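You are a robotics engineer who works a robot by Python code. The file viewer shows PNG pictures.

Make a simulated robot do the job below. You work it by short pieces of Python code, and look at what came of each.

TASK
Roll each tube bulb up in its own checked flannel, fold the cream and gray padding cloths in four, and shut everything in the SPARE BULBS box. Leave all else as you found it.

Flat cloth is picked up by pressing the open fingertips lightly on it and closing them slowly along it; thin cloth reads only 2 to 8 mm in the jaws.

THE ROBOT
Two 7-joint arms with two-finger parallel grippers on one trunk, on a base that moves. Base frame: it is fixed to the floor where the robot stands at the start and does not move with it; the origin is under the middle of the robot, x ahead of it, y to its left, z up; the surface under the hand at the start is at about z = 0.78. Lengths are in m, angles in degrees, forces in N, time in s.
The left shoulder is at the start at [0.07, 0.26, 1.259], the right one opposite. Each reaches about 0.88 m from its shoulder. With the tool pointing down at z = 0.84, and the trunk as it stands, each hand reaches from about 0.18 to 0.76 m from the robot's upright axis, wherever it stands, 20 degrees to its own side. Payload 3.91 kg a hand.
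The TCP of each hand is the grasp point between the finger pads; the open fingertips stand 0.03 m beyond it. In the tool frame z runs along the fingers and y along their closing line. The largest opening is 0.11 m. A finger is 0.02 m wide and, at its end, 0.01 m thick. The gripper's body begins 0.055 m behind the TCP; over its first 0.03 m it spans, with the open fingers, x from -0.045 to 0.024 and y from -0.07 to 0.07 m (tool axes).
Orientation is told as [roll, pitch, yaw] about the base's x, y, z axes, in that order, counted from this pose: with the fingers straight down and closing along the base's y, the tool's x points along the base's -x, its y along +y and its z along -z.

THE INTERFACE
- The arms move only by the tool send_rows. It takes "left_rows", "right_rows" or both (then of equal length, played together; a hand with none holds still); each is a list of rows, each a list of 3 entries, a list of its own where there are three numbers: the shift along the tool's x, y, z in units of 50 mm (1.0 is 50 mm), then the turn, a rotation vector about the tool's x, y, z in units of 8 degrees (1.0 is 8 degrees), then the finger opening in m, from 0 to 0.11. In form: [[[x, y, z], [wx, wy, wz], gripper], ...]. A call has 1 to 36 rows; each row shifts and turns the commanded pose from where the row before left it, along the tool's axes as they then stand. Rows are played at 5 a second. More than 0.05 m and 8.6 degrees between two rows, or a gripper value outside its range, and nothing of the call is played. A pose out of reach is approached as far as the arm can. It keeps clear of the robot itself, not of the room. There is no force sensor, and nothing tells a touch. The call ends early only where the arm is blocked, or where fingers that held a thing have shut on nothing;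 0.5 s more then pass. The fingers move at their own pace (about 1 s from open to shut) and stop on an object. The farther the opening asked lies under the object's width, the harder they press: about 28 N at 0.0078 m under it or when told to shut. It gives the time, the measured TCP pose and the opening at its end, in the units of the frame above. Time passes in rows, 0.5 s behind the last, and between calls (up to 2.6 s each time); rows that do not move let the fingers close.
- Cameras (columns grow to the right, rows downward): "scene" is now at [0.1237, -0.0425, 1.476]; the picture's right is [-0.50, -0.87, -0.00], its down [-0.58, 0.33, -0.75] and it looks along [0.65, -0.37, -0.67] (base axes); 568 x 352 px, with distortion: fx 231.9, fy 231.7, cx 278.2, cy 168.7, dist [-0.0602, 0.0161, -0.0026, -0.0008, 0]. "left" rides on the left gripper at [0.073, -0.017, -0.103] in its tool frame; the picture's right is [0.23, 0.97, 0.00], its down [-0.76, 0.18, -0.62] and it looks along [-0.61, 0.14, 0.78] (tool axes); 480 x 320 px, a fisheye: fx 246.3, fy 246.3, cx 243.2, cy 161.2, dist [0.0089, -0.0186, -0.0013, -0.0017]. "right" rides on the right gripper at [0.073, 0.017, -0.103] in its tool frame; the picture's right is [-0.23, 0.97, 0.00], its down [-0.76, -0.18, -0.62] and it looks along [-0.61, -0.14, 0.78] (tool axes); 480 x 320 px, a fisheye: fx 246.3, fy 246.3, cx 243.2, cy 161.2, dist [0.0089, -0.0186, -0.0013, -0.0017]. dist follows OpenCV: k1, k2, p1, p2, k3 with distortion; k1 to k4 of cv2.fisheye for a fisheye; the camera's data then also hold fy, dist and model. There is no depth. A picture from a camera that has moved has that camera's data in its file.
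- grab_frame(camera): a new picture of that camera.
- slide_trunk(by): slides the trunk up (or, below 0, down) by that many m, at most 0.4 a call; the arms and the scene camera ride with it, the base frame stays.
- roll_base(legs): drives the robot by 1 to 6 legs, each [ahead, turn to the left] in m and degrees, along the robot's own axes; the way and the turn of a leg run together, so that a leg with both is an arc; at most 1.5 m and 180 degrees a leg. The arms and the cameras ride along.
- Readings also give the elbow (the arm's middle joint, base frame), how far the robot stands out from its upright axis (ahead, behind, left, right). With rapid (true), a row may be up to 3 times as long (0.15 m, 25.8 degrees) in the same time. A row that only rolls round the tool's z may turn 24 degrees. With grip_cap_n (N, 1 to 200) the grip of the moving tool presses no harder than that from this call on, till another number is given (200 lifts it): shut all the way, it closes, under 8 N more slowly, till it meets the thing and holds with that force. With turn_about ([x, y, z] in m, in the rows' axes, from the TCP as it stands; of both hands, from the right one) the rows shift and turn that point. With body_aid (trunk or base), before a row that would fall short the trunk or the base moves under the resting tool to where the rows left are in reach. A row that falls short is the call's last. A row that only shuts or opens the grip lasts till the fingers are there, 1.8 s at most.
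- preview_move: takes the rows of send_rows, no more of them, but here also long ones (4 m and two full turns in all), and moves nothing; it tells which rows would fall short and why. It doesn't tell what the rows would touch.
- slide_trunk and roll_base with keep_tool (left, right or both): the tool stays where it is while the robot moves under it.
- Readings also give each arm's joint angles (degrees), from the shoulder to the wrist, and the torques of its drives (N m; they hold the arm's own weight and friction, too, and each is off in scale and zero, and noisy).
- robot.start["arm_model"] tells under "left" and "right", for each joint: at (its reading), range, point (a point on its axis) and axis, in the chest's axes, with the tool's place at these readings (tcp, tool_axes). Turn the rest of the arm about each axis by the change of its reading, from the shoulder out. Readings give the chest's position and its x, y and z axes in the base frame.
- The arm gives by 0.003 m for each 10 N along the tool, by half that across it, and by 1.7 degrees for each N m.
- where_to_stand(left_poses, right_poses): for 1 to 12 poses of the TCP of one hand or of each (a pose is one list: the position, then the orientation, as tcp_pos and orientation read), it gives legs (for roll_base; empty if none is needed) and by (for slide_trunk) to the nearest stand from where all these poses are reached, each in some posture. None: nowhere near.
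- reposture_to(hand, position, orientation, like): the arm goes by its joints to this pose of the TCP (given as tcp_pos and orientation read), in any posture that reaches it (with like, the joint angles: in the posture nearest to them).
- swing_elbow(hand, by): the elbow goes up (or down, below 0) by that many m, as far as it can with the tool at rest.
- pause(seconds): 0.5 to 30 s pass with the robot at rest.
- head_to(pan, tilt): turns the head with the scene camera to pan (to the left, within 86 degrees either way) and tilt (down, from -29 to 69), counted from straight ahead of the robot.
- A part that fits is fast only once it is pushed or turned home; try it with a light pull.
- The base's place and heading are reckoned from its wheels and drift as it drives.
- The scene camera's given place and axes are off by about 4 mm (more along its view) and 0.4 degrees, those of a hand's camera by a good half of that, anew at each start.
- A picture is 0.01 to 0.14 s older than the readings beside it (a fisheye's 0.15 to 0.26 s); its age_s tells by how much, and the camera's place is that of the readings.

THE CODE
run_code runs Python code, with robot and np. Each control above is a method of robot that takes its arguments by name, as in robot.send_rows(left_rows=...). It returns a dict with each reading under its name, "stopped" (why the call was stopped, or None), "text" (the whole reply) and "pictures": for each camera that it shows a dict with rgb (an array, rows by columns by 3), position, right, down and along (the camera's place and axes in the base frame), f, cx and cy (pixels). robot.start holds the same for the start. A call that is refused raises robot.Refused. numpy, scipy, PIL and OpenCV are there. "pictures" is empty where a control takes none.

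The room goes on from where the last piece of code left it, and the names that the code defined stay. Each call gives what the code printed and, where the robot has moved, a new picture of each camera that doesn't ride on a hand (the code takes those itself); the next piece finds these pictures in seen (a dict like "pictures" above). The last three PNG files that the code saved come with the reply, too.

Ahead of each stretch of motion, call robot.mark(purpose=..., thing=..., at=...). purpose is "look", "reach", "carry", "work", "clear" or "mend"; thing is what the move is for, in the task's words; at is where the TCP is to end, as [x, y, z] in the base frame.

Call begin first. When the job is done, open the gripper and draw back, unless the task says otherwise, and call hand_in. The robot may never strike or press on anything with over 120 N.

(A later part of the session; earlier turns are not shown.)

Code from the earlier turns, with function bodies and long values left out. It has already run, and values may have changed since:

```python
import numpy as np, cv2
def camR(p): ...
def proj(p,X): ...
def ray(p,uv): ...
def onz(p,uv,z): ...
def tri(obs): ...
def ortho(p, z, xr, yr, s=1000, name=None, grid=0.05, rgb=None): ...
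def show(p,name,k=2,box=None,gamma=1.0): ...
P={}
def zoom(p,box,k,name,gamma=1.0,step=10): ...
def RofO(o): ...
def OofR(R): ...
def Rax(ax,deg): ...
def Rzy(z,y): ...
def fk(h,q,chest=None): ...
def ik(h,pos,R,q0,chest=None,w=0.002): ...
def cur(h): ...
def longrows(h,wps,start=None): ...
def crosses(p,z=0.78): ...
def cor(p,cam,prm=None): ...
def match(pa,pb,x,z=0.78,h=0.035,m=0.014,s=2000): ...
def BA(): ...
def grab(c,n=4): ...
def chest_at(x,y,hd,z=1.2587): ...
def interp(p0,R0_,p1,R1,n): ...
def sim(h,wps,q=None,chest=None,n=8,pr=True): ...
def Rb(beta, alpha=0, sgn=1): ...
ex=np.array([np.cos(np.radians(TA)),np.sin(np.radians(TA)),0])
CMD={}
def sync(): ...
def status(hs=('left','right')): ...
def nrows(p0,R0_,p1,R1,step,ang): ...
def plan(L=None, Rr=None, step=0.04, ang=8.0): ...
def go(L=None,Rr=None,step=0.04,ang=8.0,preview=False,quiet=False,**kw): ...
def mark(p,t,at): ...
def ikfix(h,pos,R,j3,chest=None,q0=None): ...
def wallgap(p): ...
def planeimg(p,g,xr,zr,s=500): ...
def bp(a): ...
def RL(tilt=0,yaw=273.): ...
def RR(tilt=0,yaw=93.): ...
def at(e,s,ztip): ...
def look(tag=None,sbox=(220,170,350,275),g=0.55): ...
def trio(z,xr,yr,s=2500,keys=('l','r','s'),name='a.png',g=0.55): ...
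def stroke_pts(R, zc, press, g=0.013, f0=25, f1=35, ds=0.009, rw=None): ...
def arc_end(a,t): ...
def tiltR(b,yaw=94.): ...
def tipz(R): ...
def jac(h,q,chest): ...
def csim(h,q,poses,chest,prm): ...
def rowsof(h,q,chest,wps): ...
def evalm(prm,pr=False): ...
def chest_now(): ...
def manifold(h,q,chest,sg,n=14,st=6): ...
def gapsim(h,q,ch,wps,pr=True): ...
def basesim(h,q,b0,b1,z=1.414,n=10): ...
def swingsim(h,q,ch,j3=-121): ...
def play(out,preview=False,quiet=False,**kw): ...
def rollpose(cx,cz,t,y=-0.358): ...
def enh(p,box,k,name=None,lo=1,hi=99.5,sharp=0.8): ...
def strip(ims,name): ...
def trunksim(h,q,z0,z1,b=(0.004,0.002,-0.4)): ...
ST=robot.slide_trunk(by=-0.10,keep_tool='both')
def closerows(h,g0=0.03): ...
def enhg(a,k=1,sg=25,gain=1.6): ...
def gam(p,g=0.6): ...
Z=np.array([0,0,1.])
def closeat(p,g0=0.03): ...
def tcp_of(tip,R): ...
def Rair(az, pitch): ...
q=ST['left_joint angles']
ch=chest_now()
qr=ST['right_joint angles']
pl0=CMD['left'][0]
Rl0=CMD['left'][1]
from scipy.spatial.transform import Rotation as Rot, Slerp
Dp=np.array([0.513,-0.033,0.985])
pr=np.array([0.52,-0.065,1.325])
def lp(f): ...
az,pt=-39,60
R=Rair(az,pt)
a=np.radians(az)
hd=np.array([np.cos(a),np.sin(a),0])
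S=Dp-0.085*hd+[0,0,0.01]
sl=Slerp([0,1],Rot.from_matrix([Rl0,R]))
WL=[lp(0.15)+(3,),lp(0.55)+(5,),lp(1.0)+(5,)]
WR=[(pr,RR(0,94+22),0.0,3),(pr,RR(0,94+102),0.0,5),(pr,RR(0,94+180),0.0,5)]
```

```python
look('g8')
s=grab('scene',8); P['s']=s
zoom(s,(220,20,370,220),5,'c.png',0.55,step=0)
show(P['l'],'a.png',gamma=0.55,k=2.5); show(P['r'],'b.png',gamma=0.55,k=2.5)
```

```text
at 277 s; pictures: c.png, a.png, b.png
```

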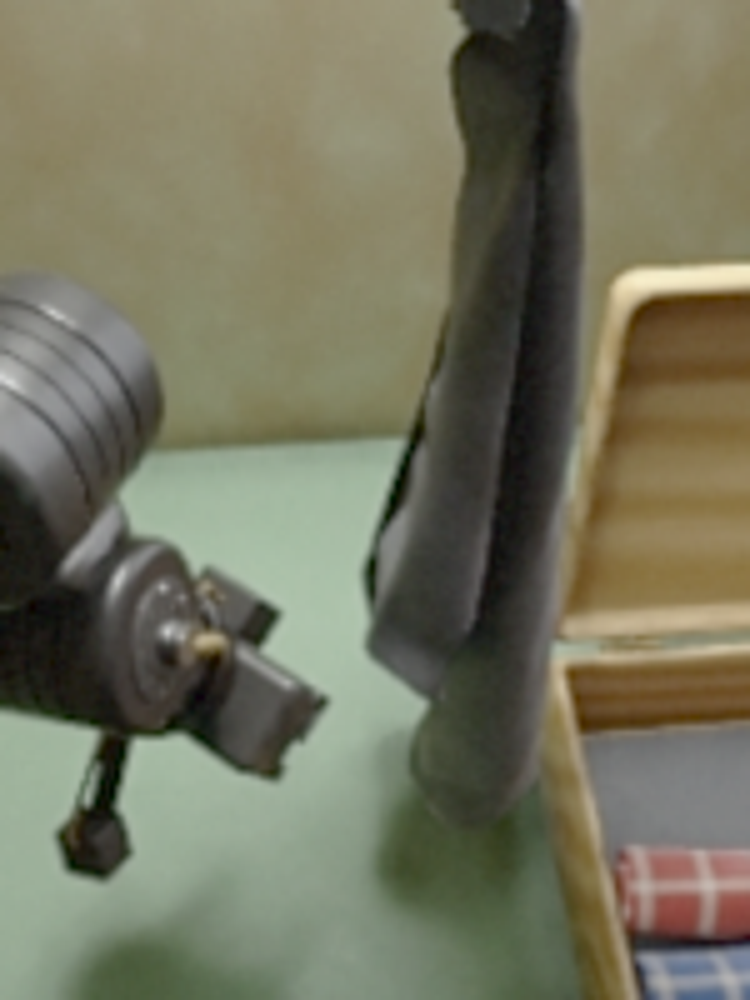

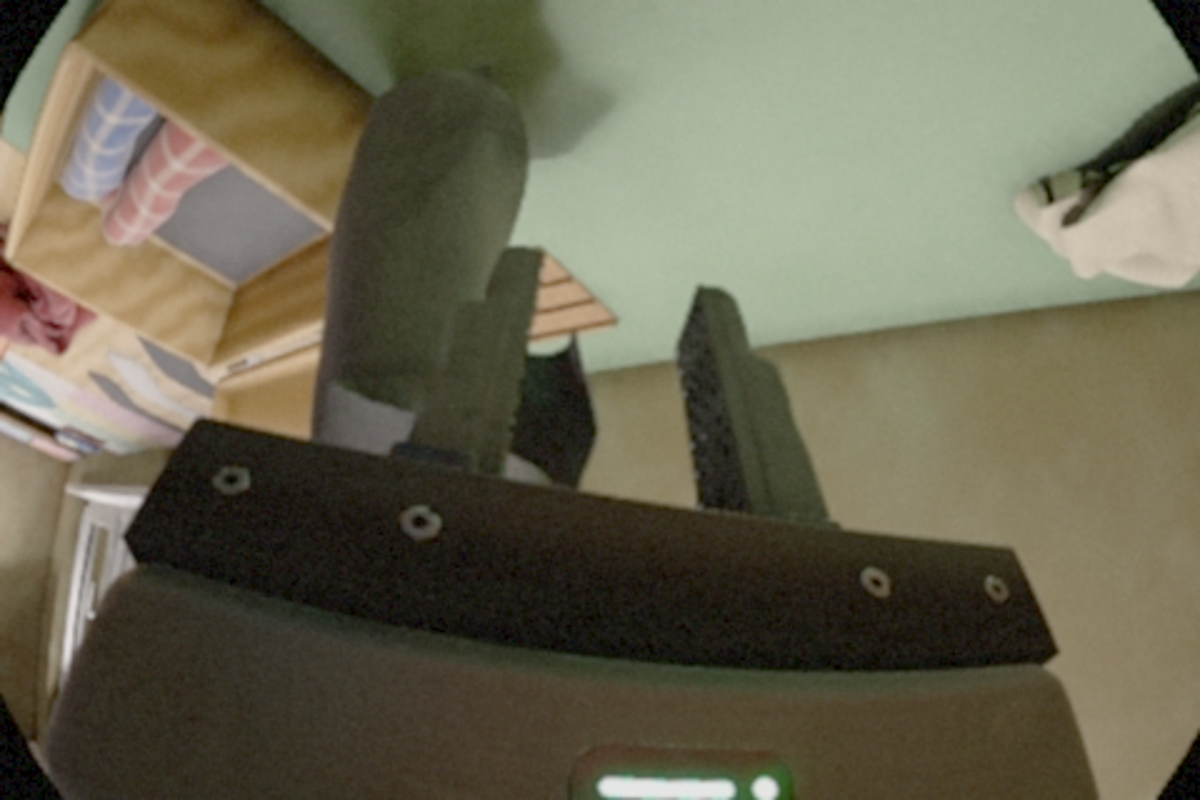

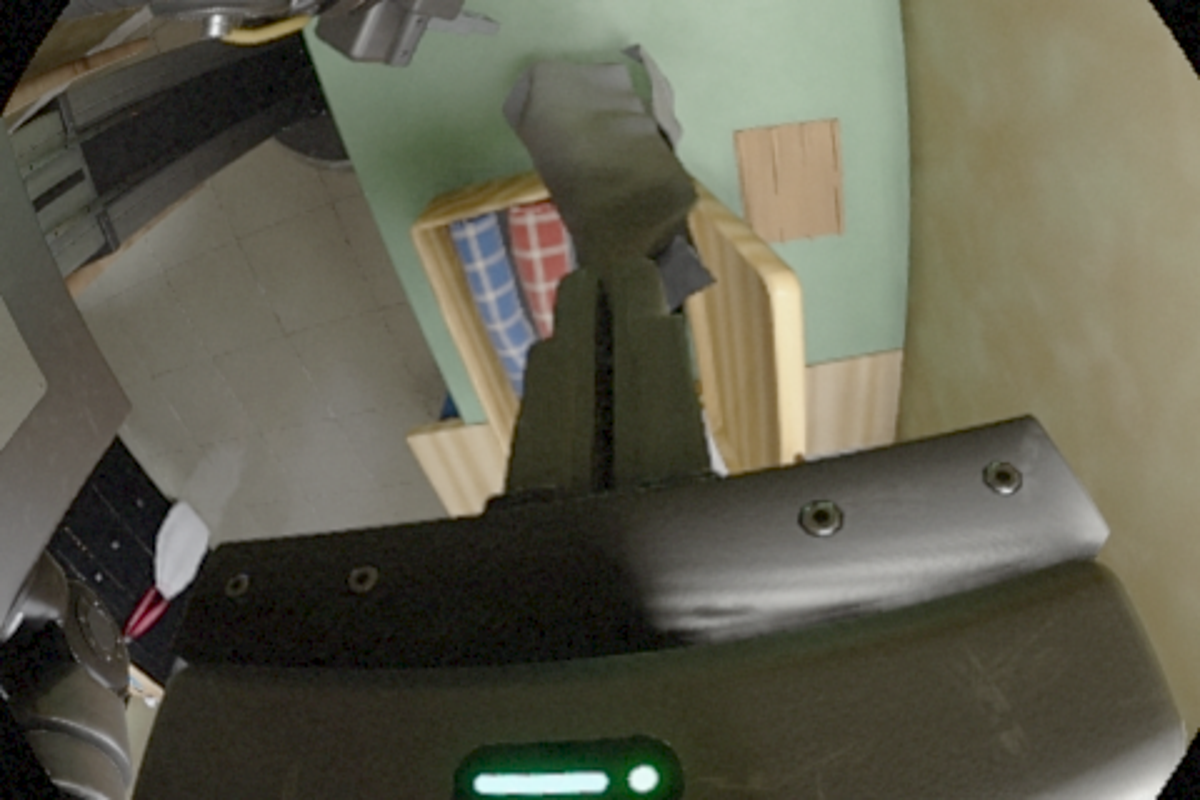

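```python
l=grab('left',8); r_=grab('right',8); P['l'],P['r']=l,r_
enh(r_,(190,0,290,80),12,'a.png')
enh(l,(150,115,270,205),10,'b.png',lo=0.3,hi=80)
enh(s,(280,85,330,170),12,'c.png',lo=0.3,hi=65)
print(tri([(s,(292.6,134.5)),(r_,(254,17.8)),(l,(238.5,171.5))]))
```

```text
(array([ 0.546, -0.042,  0.968]), [0.0021, 0.0026, 0.0005])
at 277 s; pictures: a.png, b.png, c.png
```

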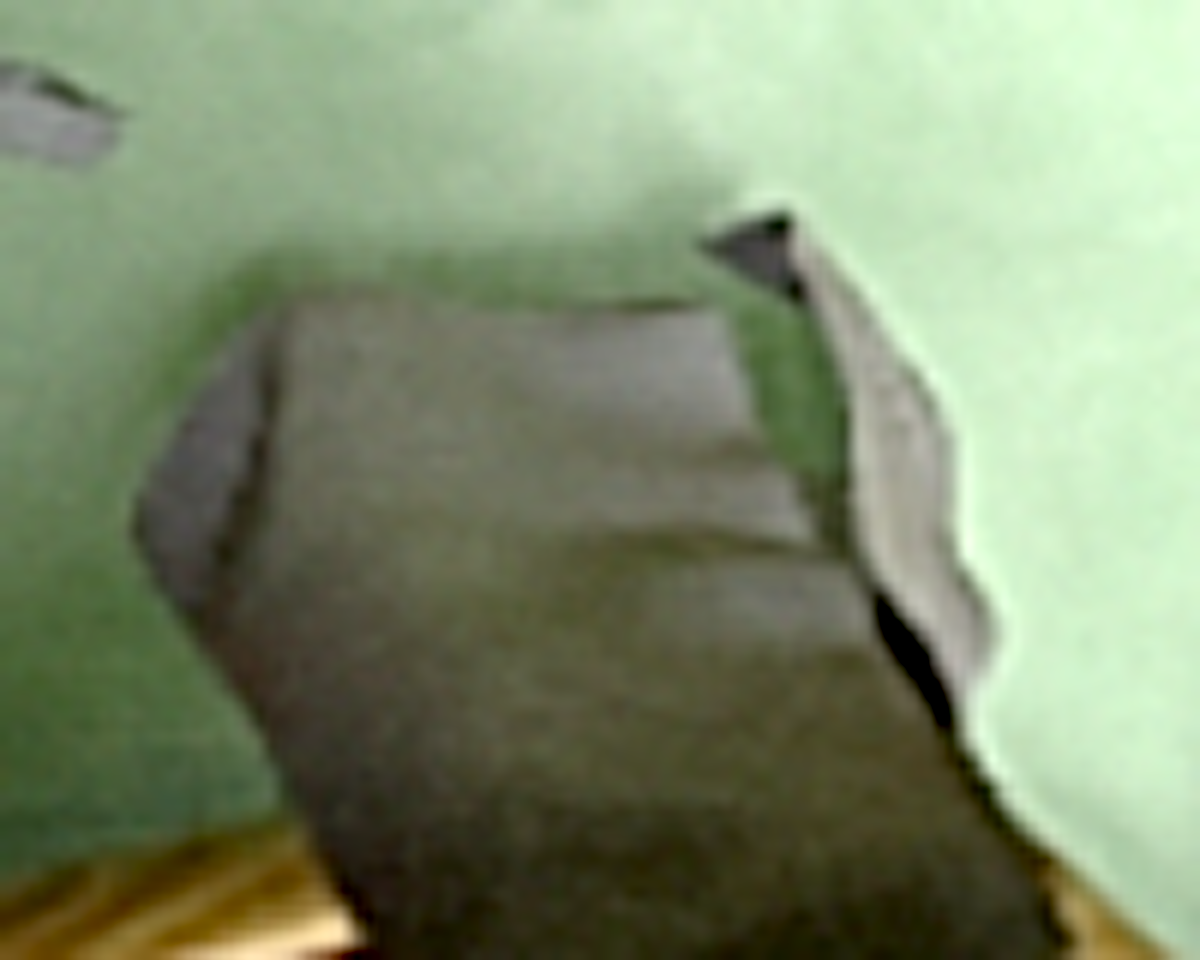

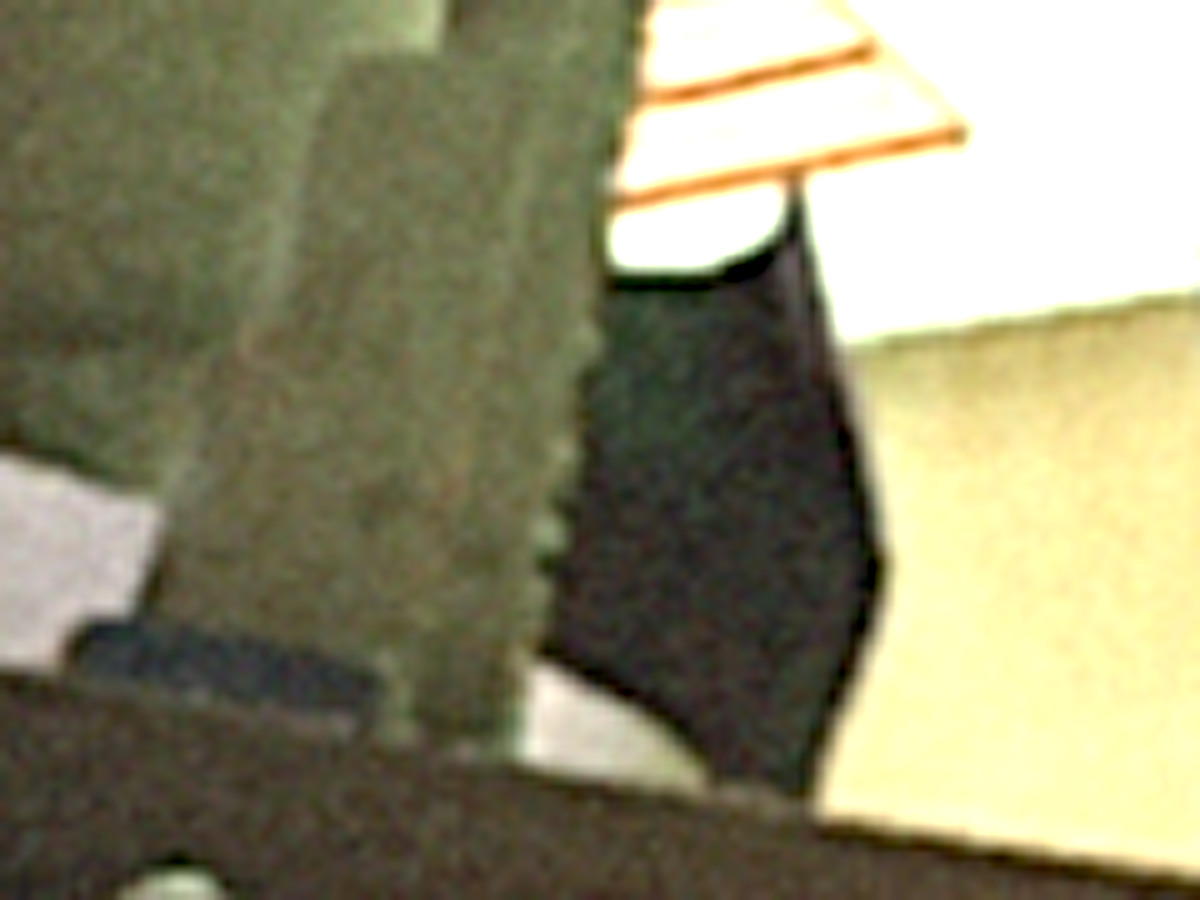

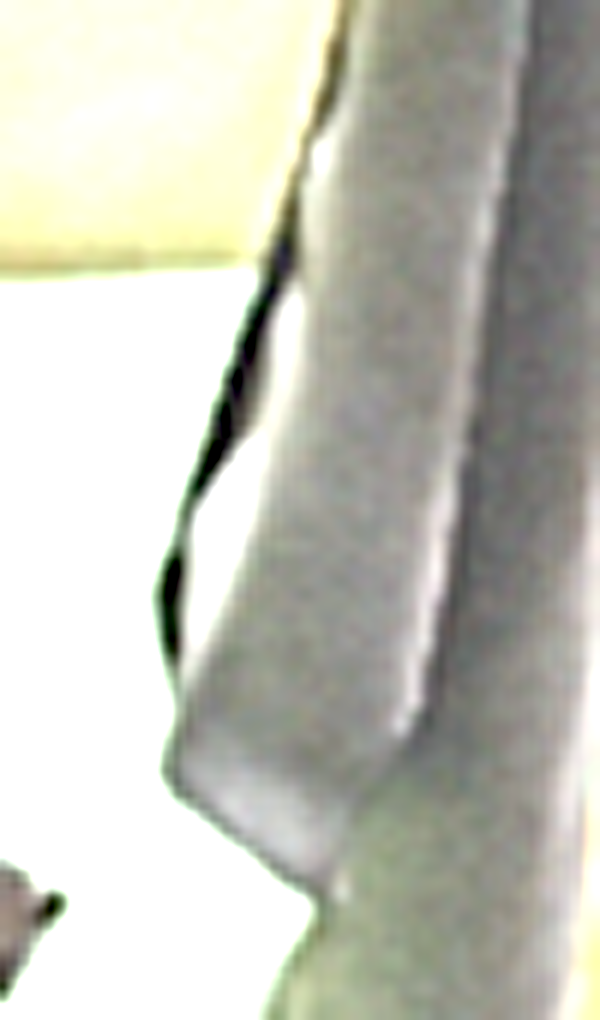

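```python
def rz(u,v): return (190+u/12-.5,v/12-.5)
def lz(u,v): return (150+u/10-.5,115+v/10-.5)
def sz(u,v): return (280+u/12-.5,85+v/12-.5)
print('D kink',tri([(r_,rz(790,212)),(l,lz(885,570))]))
print('D kink',tri([(r_,rz(790,212)),(s,sz(157,600))]))
print('A',tri([(r_,rz(722,308)),(s,sz(190,520))]))
print('A fold',tri([(r_,rz(290,295)),(s,sz(165,770))]))
print('A fold2',tri([(r_,rz(138,515)),(s,sz(330,900))]))
print('D low',tri([(r_,rz(948,440)),(l,lz(797,180))]))
def epi(p,uv,zs,others):
    v=ray(p,uv)[0]
    for z in zs:
        X=p['position']+v*(z-p['position'][2])/v[2]
        print(X.round(3),[((proj(o,X[None])[0]+.5-np.array(off))*k).round(0) for o,off,k in others])
oth=[(l,(150,115),10),(s,(280,85),12)]
print('dog ear'); epi(r_,rz(703,245),(0.94,0.95,0.96,0.97,0.98,0.99),oth)
print('A'); epi(r_,rz(722,308),(0.94,0.96,0.98,1.0,1.02,1.04),oth)
```

```text
D kink (array([ 0.547, -0.041,  0.968]), [0.0027, 0.0027])
D kink (array([ 0.549, -0.042,  0.963]), [0.0027, 0.0027])
A (array([ 0.536, -0.049,  1.008]), [0.0011, 0.0011])
A fold (array([ 0.477, -0.039,  0.995]), [0.0026, 0.0026])
A fold2 (array([ 0.447, -0.071,  0.987]), [0.0052, 0.0052])
D low (array([ 0.574, -0.086,  0.902]), [0.0044, 0.0044])
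dog ear
[ 0.535 -0.045  0.94 ] [array([853., 274.]), array([157., 704.])]
[ 0.535 -0.044  0.95 ] [array([850., 363.]), array([155., 680.])]
[ 0.535 -0.043  0.96 ] [array([846., 455.]), array([152., 655.])]
[ 0.535 -0.042  0.97 ] [array([842., 550.]), array([149., 630.])]
[ 0.535 -0.041  0.98 ] [array([839., 649.]), array([147., 603.])]
[ 0.535 -0.04   0.99 ] [array([835., 751.]), array([144., 577.])]
A
[ 0.537 -0.056  0.94 ] [array([769., 292.]), array([201., 699.])]
[ 0.536 -0.054  0.96 ] [array([762., 468.]), array([195., 650.])]
[ 0.536 -0.051  0.98 ] [array([756., 658.]), array([189., 598.])]
[ 0.536 -0.048  1.   ] [array([750., 859.]), array([183., 544.])]
[ 0.536 -0.046  1.02 ] [array([ 744., 1070.]), array([176., 487.])]
[ 0.536 -0.043  1.04 ] [array([ 740., 1289.]), array([169., 426.])]
at 277 s; pictures: none, as the robot has not moved
```

```python
enh(l,(110,15,250,205),6,'a.png',lo=0.3,hi=85)
enh(s,(285,100,335,190),12,'b.png',lo=0.3,hi=60)
print('wall',tri([(l,(132,153.5)),(s,sz(330,900))]))
print('wall',tri([(l,(132,153.5)),(r_,rz(138,515))]))
print('bottom',tri([(l,(195.5,27)),(s,(220+470/5,20+825/5))]))
for X in [(0.477,-0.039,0.995),(0.536,-0.049,1.008),(0.5,-0.043,1.0),(0.46,-0.055,0.99)]:
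    print(X,proj(l,np.array([X]))[0].round(1),((proj(l,np.array([X]))[0]+.5-[110,15])*6).round(0))
print('scene pts'); epi(s,sz(410,735),(0.99,1.01,1.03,1.05),[(r_,(190,0),12),(l,(110,15),6)])
epi(s,sz(330,900),(0.94,0.96,0.98,1.0),[(r_,(190,0),12),(l,(110,15),6)])
```

```text
wall (array([ 0.446, -0.077,  0.989]), [0.0008, 0.0008])
wall (array([ 0.444, -0.068,  0.99 ]), [0.0041, 0.0041])
bottom (array([ 0.502, -0.131,  0.737]), [0.0062, 0.0062])
(0.477, -0.039, 0.995) [194.3 173.4] [509. 953.]
(0.536, -0.049, 1.008) [222.8 208.7] [ 680. 1165.]
(0.5, -0.043, 1.0) [206.8 189.2] [ 584. 1048.]
(0.46, -0.055, 0.99) [164.6 160. ] [331. 873.]
scene pts
[ 0.489 -0.097  0.99 ] [array([454., 663.]), array([272., 968.])]
[ 0.475 -0.093  1.01 ] [array([343., 688.]), array([ 189., 1066.])]
[ 0.461 -0.09   1.03 ] [array([223., 718.]), array([  96., 1180.])]
[ 0.446 -0.086  1.05 ] [array([ 92., 751.]), array([  -8., 1311.])]
[ 0.477 -0.084  0.94 ] [array([386., 524.]), array([357., 632.])]
[ 0.465 -0.081  0.96 ] [array([294., 546.]), array([280., 706.])]
[ 0.452 -0.078  0.98 ] [array([195., 570.]), array([191., 794.])]
[ 0.44  -0.075  1.   ] [array([ 88., 597.]), array([ 89., 899.])]
at 277 s; pictures: a.png, b.png
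```

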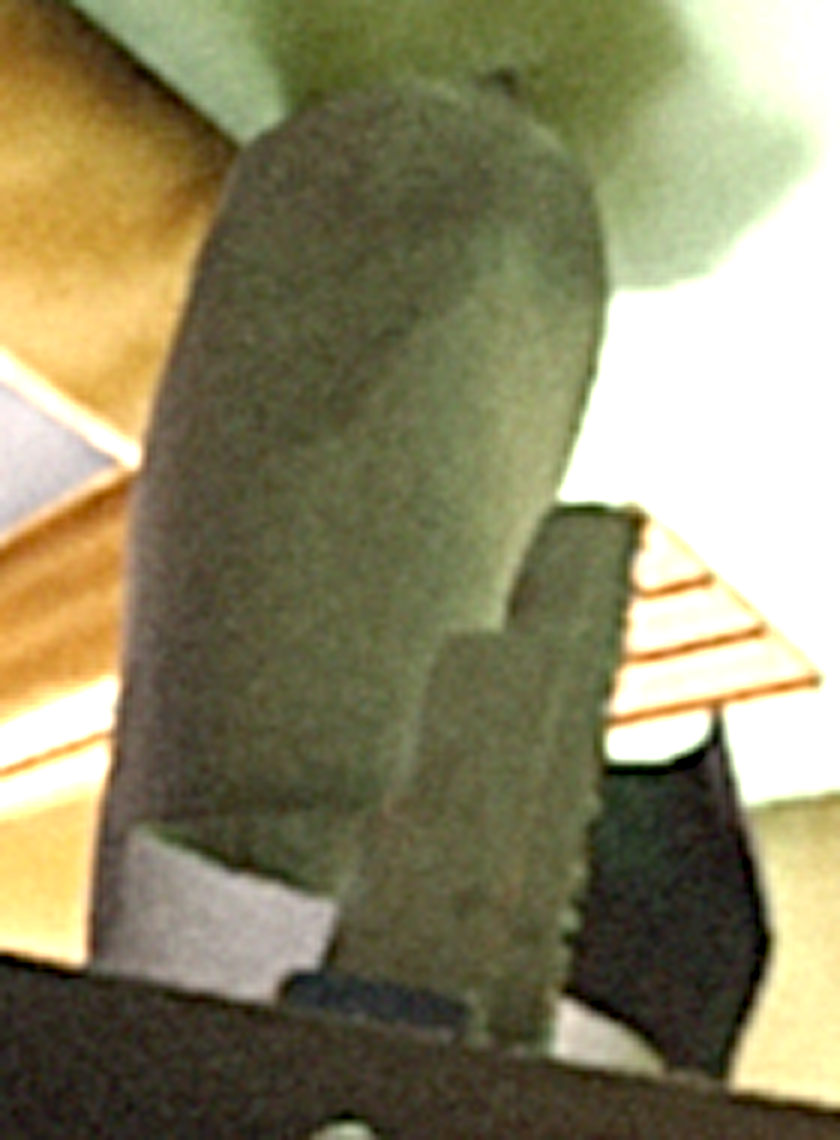

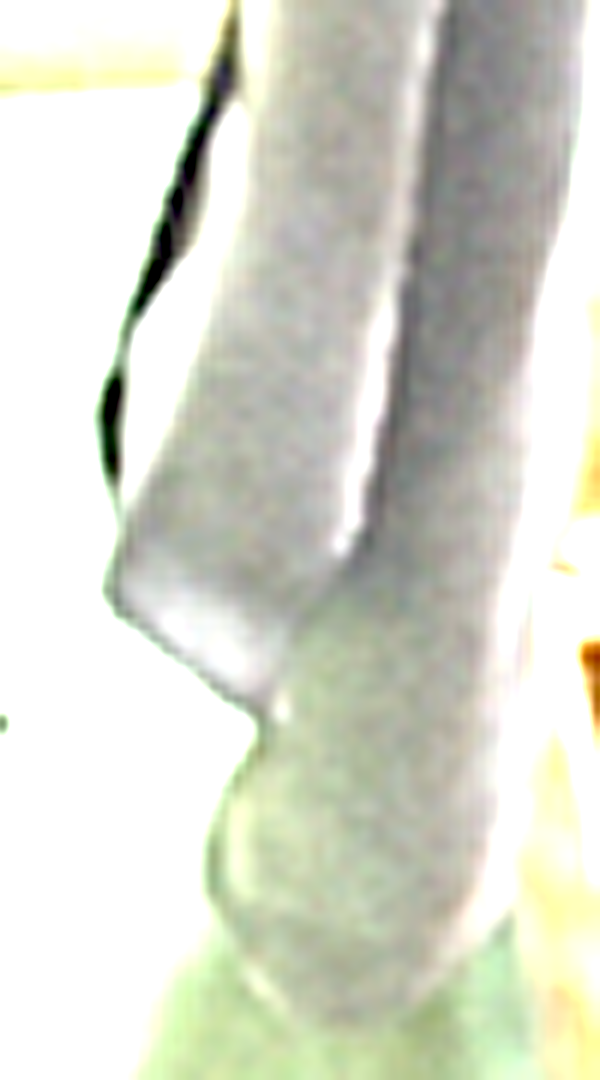

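```python
mark('work','turn the hanging gray padding cloth to free its next corner',pr)
go(None,[(pr,RR(0,94+120),0.0,4),(pr,None,0.0,3)],ang=24)
```

```text
right pos [0.5184, -0.066, 1.3243] ori [0.1, 0.0, -146.1] w 0.0019 dev(mm) [-1.6 -1.  -0.7] elbow [0.329, -0.246, 1.592] 
   q [139.3, 1.7, -120.7, 84.0, -68.0, 51.8, -45.7] tq [26.21, 3.39, 3.61, -5.41, -0.03, 0.08, 0.02]
t 278.1 stopped None base [0.0043, 0.0021, -0.4] chest z 1.3148
at 279 s; pictures: scene
```

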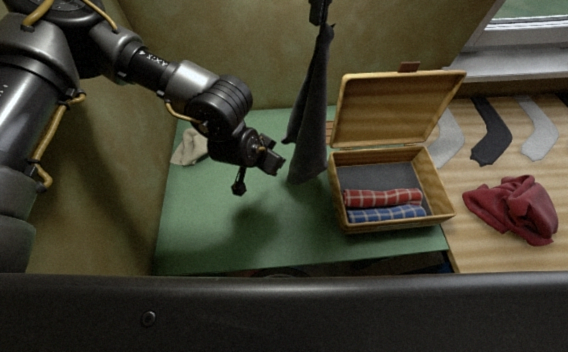

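```python
look('g9')
s=grab('scene',8); P['s']=s; l=grab('left',8); r_=grab('right',8); P['l'],P['r']=l,r_
enh(s,(270,10,350,200),6,'c.png',lo=0.3,hi=65)
enh(l,(90,15,270,205),5,'a.png',lo=0.3,hi=85)
enh(r_,(180,0,300,110),9,'b.png')
```

```text
at 285 s; pictures: c.png, a.png, b.png
```

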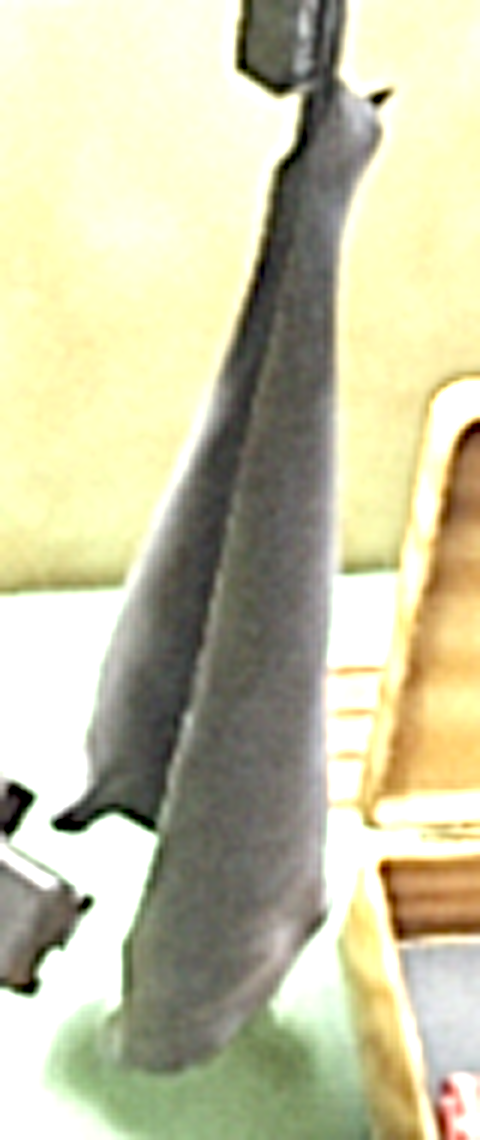

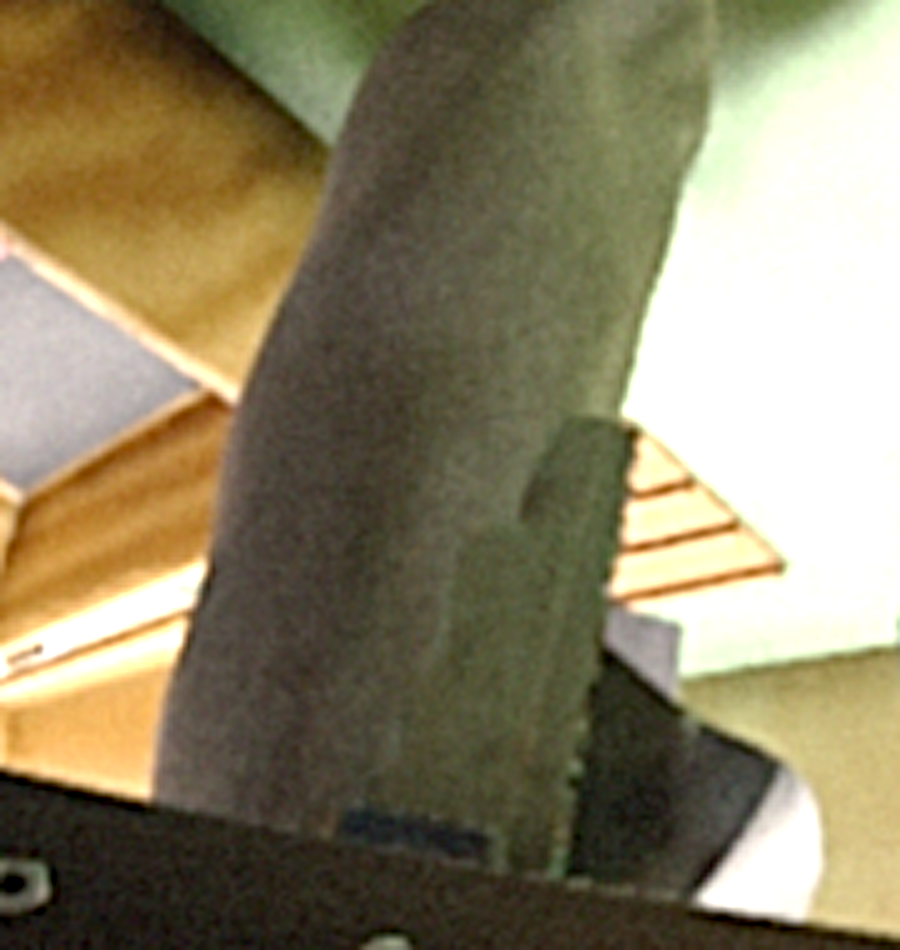

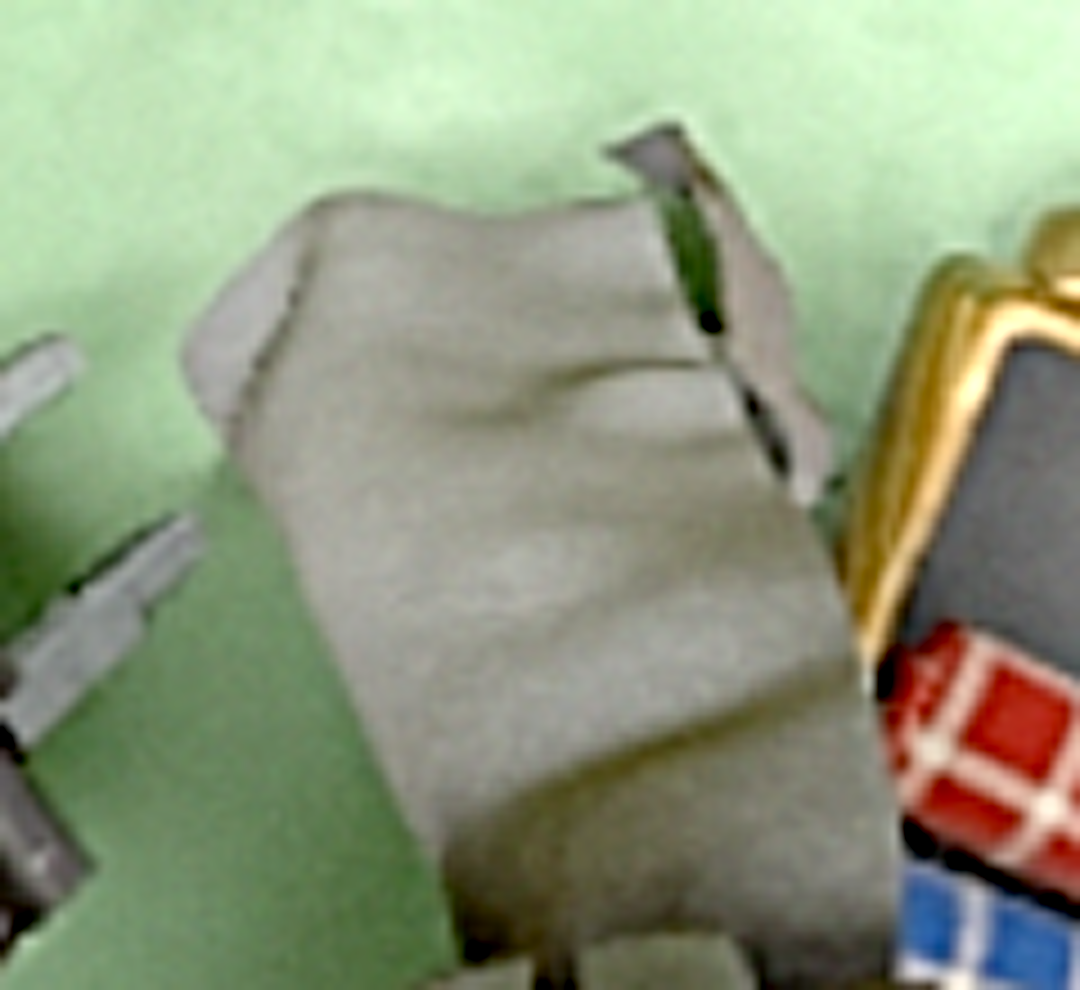

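```python
def rz(u,v): return (180+u/9-.5,v/9-.5)
def lz(u,v): return (90+u/5-.5,15+v/5-.5)
def sz(u,v): return (270+u/6-.5,10+v/6-.5)
print('E',tri([(r_,rz(183,358)),(s,sz(53,825)),(l,lz(780,770))]))
print('E',tri([(r_,rz(183,358)),(s,sz(53,825))]))
print('bend',tri([(r_,rz(320,200)),(s,sz(90,750))]))
print('bend',tri([(r_,rz(320,200)),(l,lz(822,860))]))
print('inner',tri([(s,sz(158,828)),(l,lz(605,650))]))
print('inner2',tri([(s,sz(110,805)),(l,lz(690,718))]))
oth=[(s,(270,10),6),(l,(90,15),5)]
print('A');epi(r_,rz(648,200),(1.0,1.01),oth)
print('bend');epi(r_,rz(320,200),(0.99,1.0,1.01),oth)
print('crease');epi(r_,rz(235,440),(0.99,1.01,1.03,1.05),oth)
```

```text
E (array([ 0.489, -0.002,  0.989]), [0.0026, 0.0014, 0.0015])
E (array([ 0.489, -0.001,  0.987]), [0.0018, 0.0018])
bend (array([ 0.529, -0.018,  0.99 ]), [0.0029, 0.0029])
bend (array([ 0.529, -0.015,  0.99 ]), [0.0005, 0.0005])
inner (array([ 0.508, -0.053,  0.955]), [0.0006, 0.0006])
inner2 (array([ 0.509, -0.031,  0.972]), [0.0021, 0.0021])
A
[ 0.551 -0.072  1.   ] [array([201., 696.]), array([616., 947.])]
[ 0.552 -0.071  1.01 ] [array([201., 680.]), array([615., 995.])]
bend
[ 0.529 -0.015  0.99 ] [array([ 77., 749.]), array([828., 862.])]
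[ 0.53  -0.015  1.   ] [array([ 79., 733.]), array([822., 921.])]
[ 0.532 -0.016  1.01 ] [array([ 80., 716.]), array([816., 980.])]
crease
[ 0.477 -0.015  0.99 ] [array([ 80., 842.]), array([669., 752.])]
[ 0.482 -0.016  1.01 ] [array([ 83., 806.]), array([660., 903.])]
[ 0.487 -0.017  1.03 ] [array([ 86., 768.]), array([ 653., 1054.])]
[ 0.493 -0.018  1.05 ] [array([ 90., 727.]), array([ 647., 1201.])]
at 285 s; pictures: none, as the robot has not moved
```

```python
R=CMD['left'][1]
T=tcp_of((0.513,-0.0205,0.994),R); print(T)
mark('reach','the lobe at the edge of the hanging gray padding cloth',T)
WL=[(T-0.04*hd-0.002*Z,None,0.044,2),(T-0.015*hd,None,0.044,1),(T,None,0.044,1),(T+0.0001*Z,None,0.044,1)]
gapsim('left',ST['left_joint angles'],chest_now(),[(w[0],R,0.02) for w in WL])
go(WL)
l=grab('left',4); r_=grab('right',4); s=grab('scene',4)
enh(s,(250,60,350,200),7,'c.png',lo=0.3,hi=65)
enh(l,(150,40,330,205),5,'a.png',lo=0.3,hi=90)
enh(r_,(160,0,300,110),8,'b.png')
```

```text
[ 0.501 -0.011  1.02 ]
  -> [  95.    9. -110.  112.  -56.  -29.  149.] elbow [0.452 0.288 1.337] gap min 0.088 end 0.102
left pos [0.501, -0.0105, 1.021] ori [0.1, -30.1, -38.9] w 0.0444 dev(mm) [-0.3  0.6  0.9] elbow [0.452, 0.286, 1.342] 
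   q [95.7, 8.7, -110.4, 111.9, -55.2, -28.6, 149.6] tq [20.67, 0.45, 8.04, -0.38, 0.51, -0.5, 0.1]
t 286.7 stopped None base [0.0043, 0.0021, -0.4] chest z 1.3148
gap now 0.103 (predicted end 0.102, min 0.088)
at 289 s; pictures: scene, c.png, a.png, b.png
```

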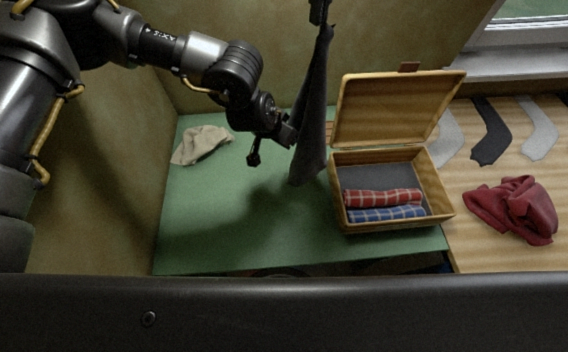

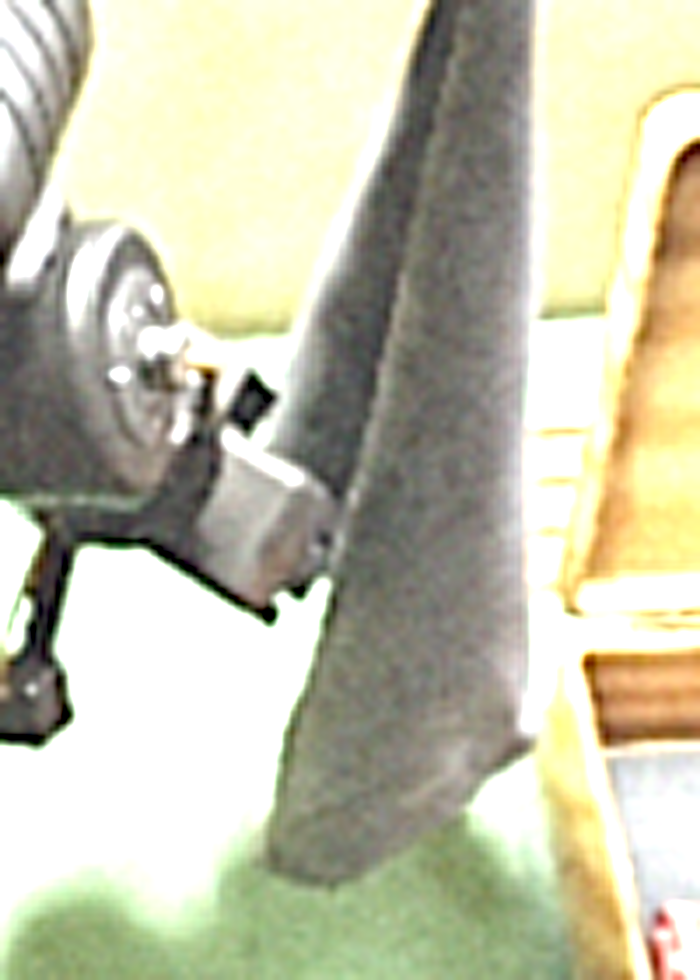

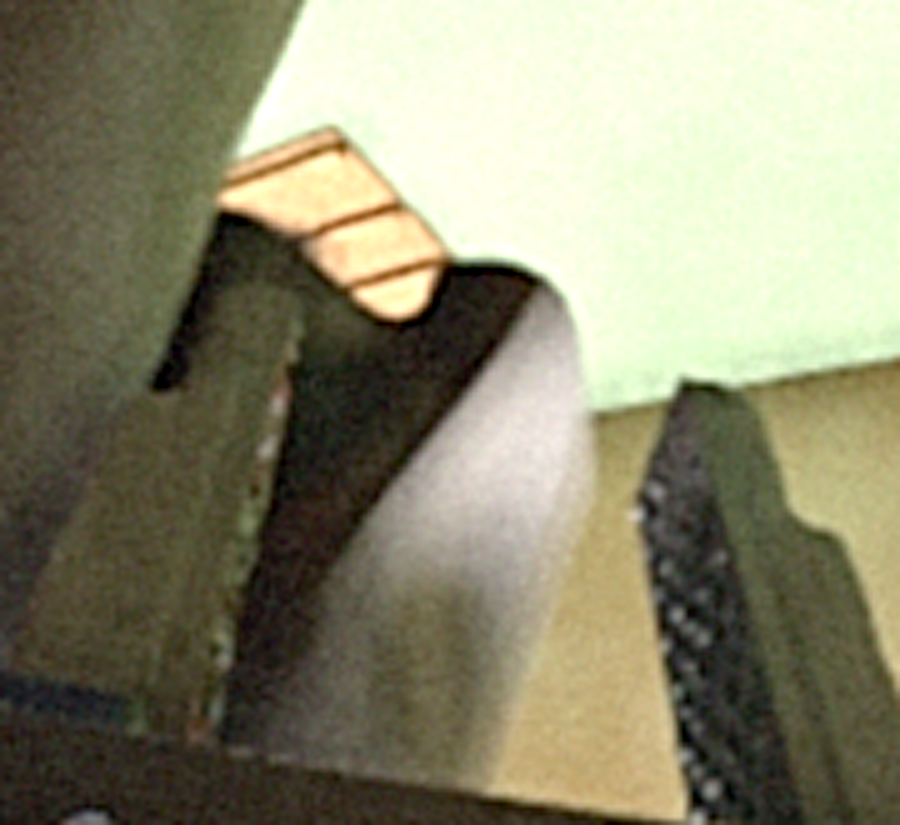

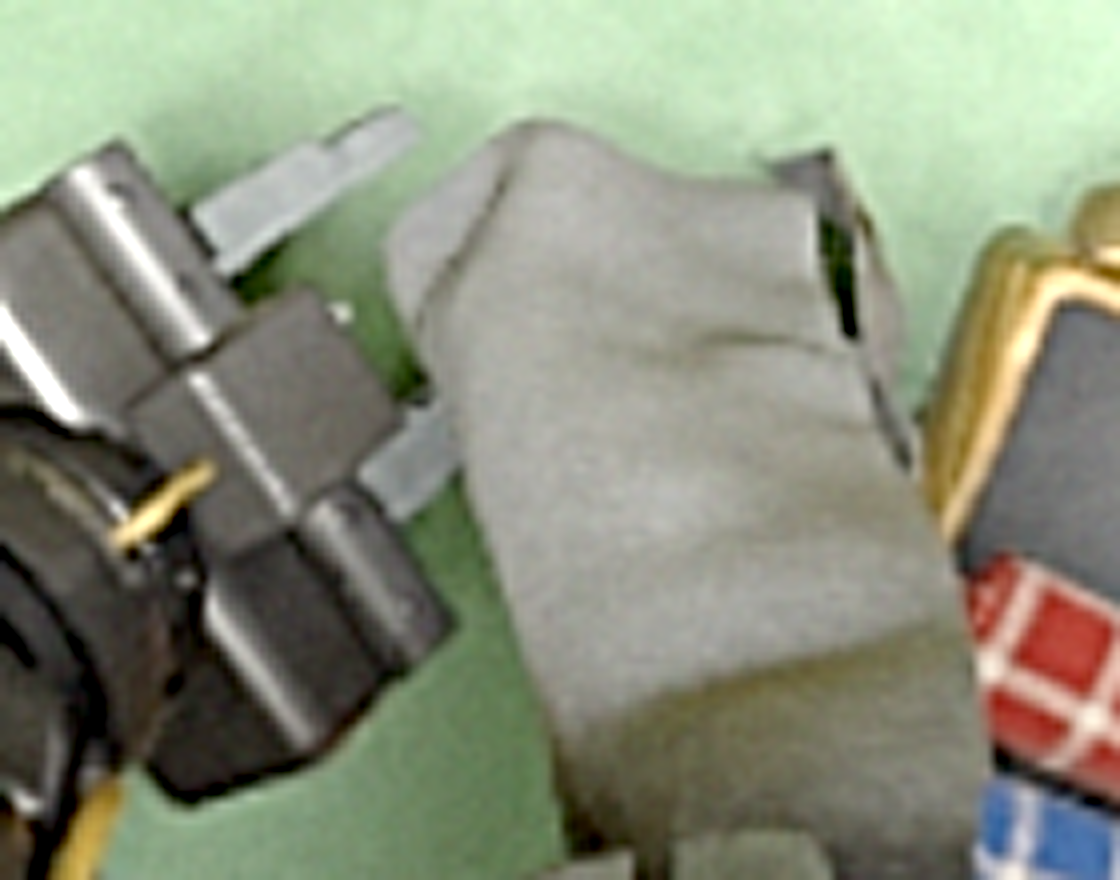

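```python
def rz(u,v): return (160+u/8-.5,v/8-.5)
def lz(u,v): return (150+u/5-.5,40+v/5-.5)
pl,Rl=cur('left')
for n,a,b in [('E',(385,250),(540,288)),('bend',(540,120),(596,450))]:
    X,e=tri([(r_,rz(*a)),(l,lz(*b))]); print(n,X,e,'tool',(Rl.T@(X-pl)).round(3))
print(Rl.round(2))
```

```text
E [ 0.507 -0.009  0.985] [0.0022, 0.0022] tool [0.014 0.005 0.033]
bend [ 0.549 -0.026  0.982] [0.0037, 0.0037] tool [-0.021  0.018  0.057]
[[-0.67  0.63  0.39]
 [ 0.54  0.78 -0.31]
 [-0.5   0.   -0.87]]
at 289 s; pictures: none, as the robot has not moved
```

```python
T2=CMD['left'][0]+np.array([0.0135,-0.016,-0.007])
WL=[(T2,None,0.044,2),(T2+[0.001,-0.001,0],None,0.03,1),(T2+[0.002,-0.002,0],None,0.015,1),(T2+[0.002,-0.002,0.0001],None,0.0,1),(T2+[0.002,-0.002,0],None,0.0,1),(T2+[0.002,-0.002,0.0001],None,0.0,1),(T2+[0.002,-0.002,0],None,0.0,1),(T2+[0.002,-0.002,0.0001],None,0.0,1)]
go(WL,grip_cap_n=18)
l=grab('left',4); r_=grab('right',4); s=grab('scene',4)
enh(s,(250,60,350,200),7,'c.png',lo=0.3,hi=65)
enh(l,(150,40,330,205),5,'a.png',lo=0.3,hi=90)
enh(r_,(160,0,300,110),8,'b.png')
```

```text
left pos [0.5169, -0.0286, 1.0136] ori [0.2, -30.1, -38.8] w 0.0029 dev(mm) [0.1 0.5 0.4] elbow [0.453, 0.27, 1.337] 
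   q [95.1, 6.2, -111.1, 106.5, -53.1, -26.9, 147.0] tq [21.04, 0.76, 7.99, -0.28, 0.53, -0.44, 0.03]
t 292.1 stopped None base [0.0043, 0.0021, -0.4] chest z 1.314
gap now 0.119 (predicted end 0.116, min 0.109)
at 293 s; pictures: scene, c.png, a.png, b.png
```

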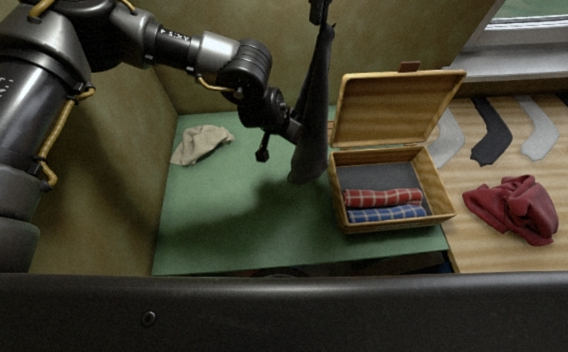

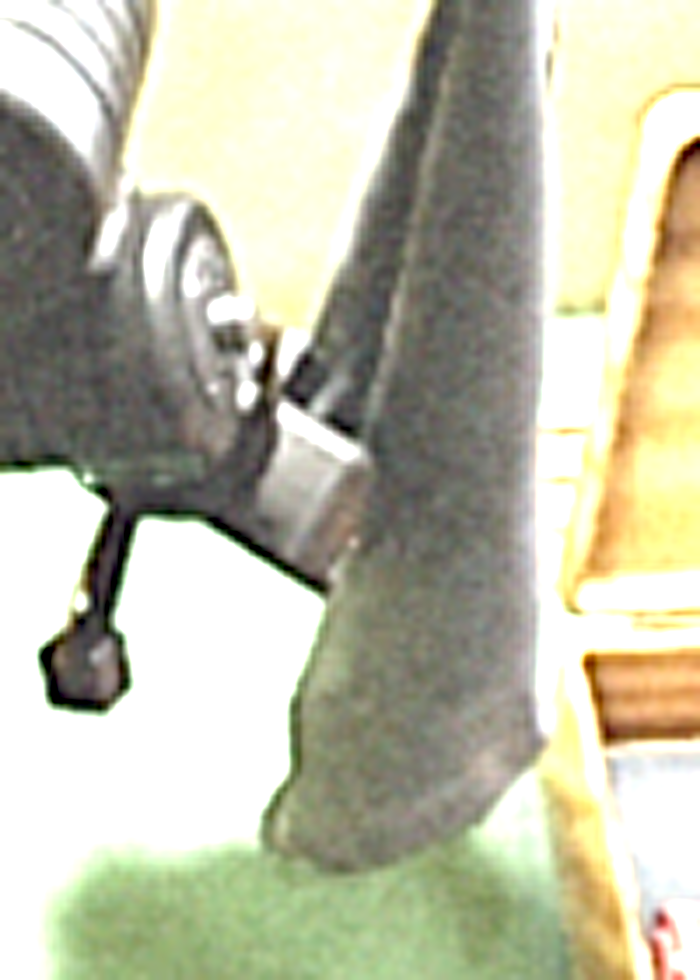

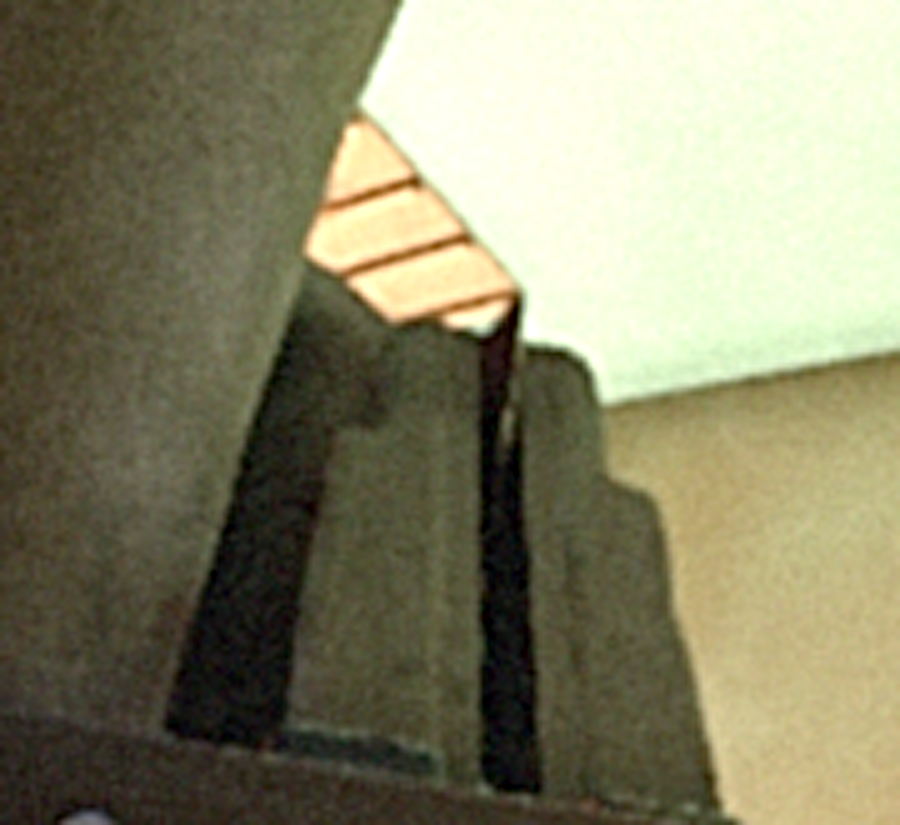

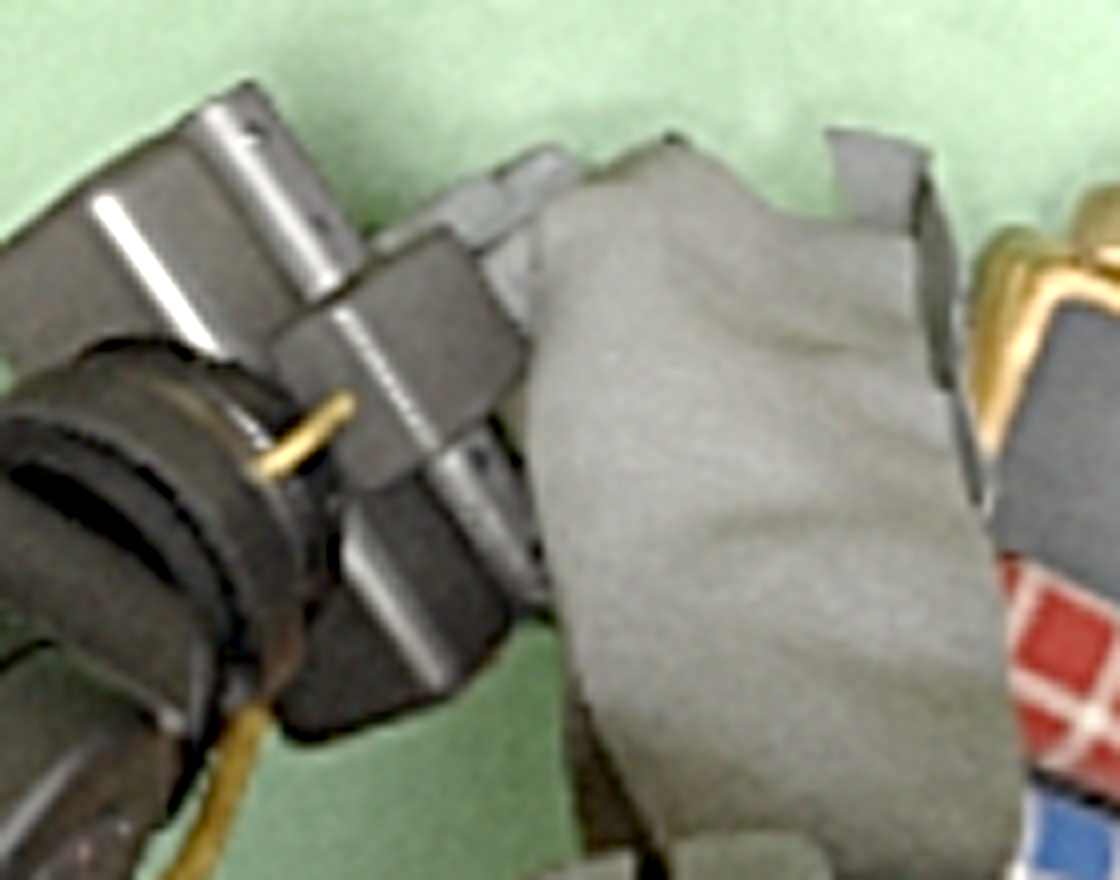

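```python
Rl0=CMD['left'][1]; Rl1=Rax(ex,25)@RL(0,274); sl=Slerp([0,1],Rot.from_matrix([Rl0,Rl1]))
tr0=CMD['right'][0]-0.03*Z; tr1=np.array([0.41,-0.085,1.16])
pl0=CMD['left'][0]+0.02*Rl0[:,2]; d0=(pl0-tr0); L0=np.linalg.norm(d0); d0/=L0; d1=np.array([-0.07,0.997,0])
om=np.arccos(d0@d1); WL=[];WR=[]
for f in (0.15,0.35,0.55,0.78,1.0):
    t=tr0+(tr1-tr0)*f; d=(np.sin((1-f)*om)*d0+np.sin(f*om)*d1)/np.sin(om)
    g=min(1,f*1.25); Rf=sl(g).as_matrix()
    WL.append((t+(L0-0.012*min(1,3*f))*d-0.02*Rf[:,2],Rf,0.0)); WR.append((t+0.03*Z,RR(0,214-60*f),0.0))
print(L0,[w[0].round(3) for w in WL])
gapsim('left',ST['left_joint angles'],chest_now(),[(w[0],w[1],0.02) for w in WL])
go(WL,WR,step=0.03,preview=True)
```

```text
0.3006406494657822 [array([0.498, 0.029, 1.013]), array([0.472, 0.095, 1.032]), array([0.447, 0.148, 1.063]), array([0.418, 0.184, 1.116]), array([0.39 , 0.194, 1.178])]
  -> [ 136.    6. -126.  129.  -65.   31.  111.] elbow [0.352 0.27  1.573] gap min 0.074 end 0.111
15 rows: every row is in reach
at 293 s; pictures: scene
```

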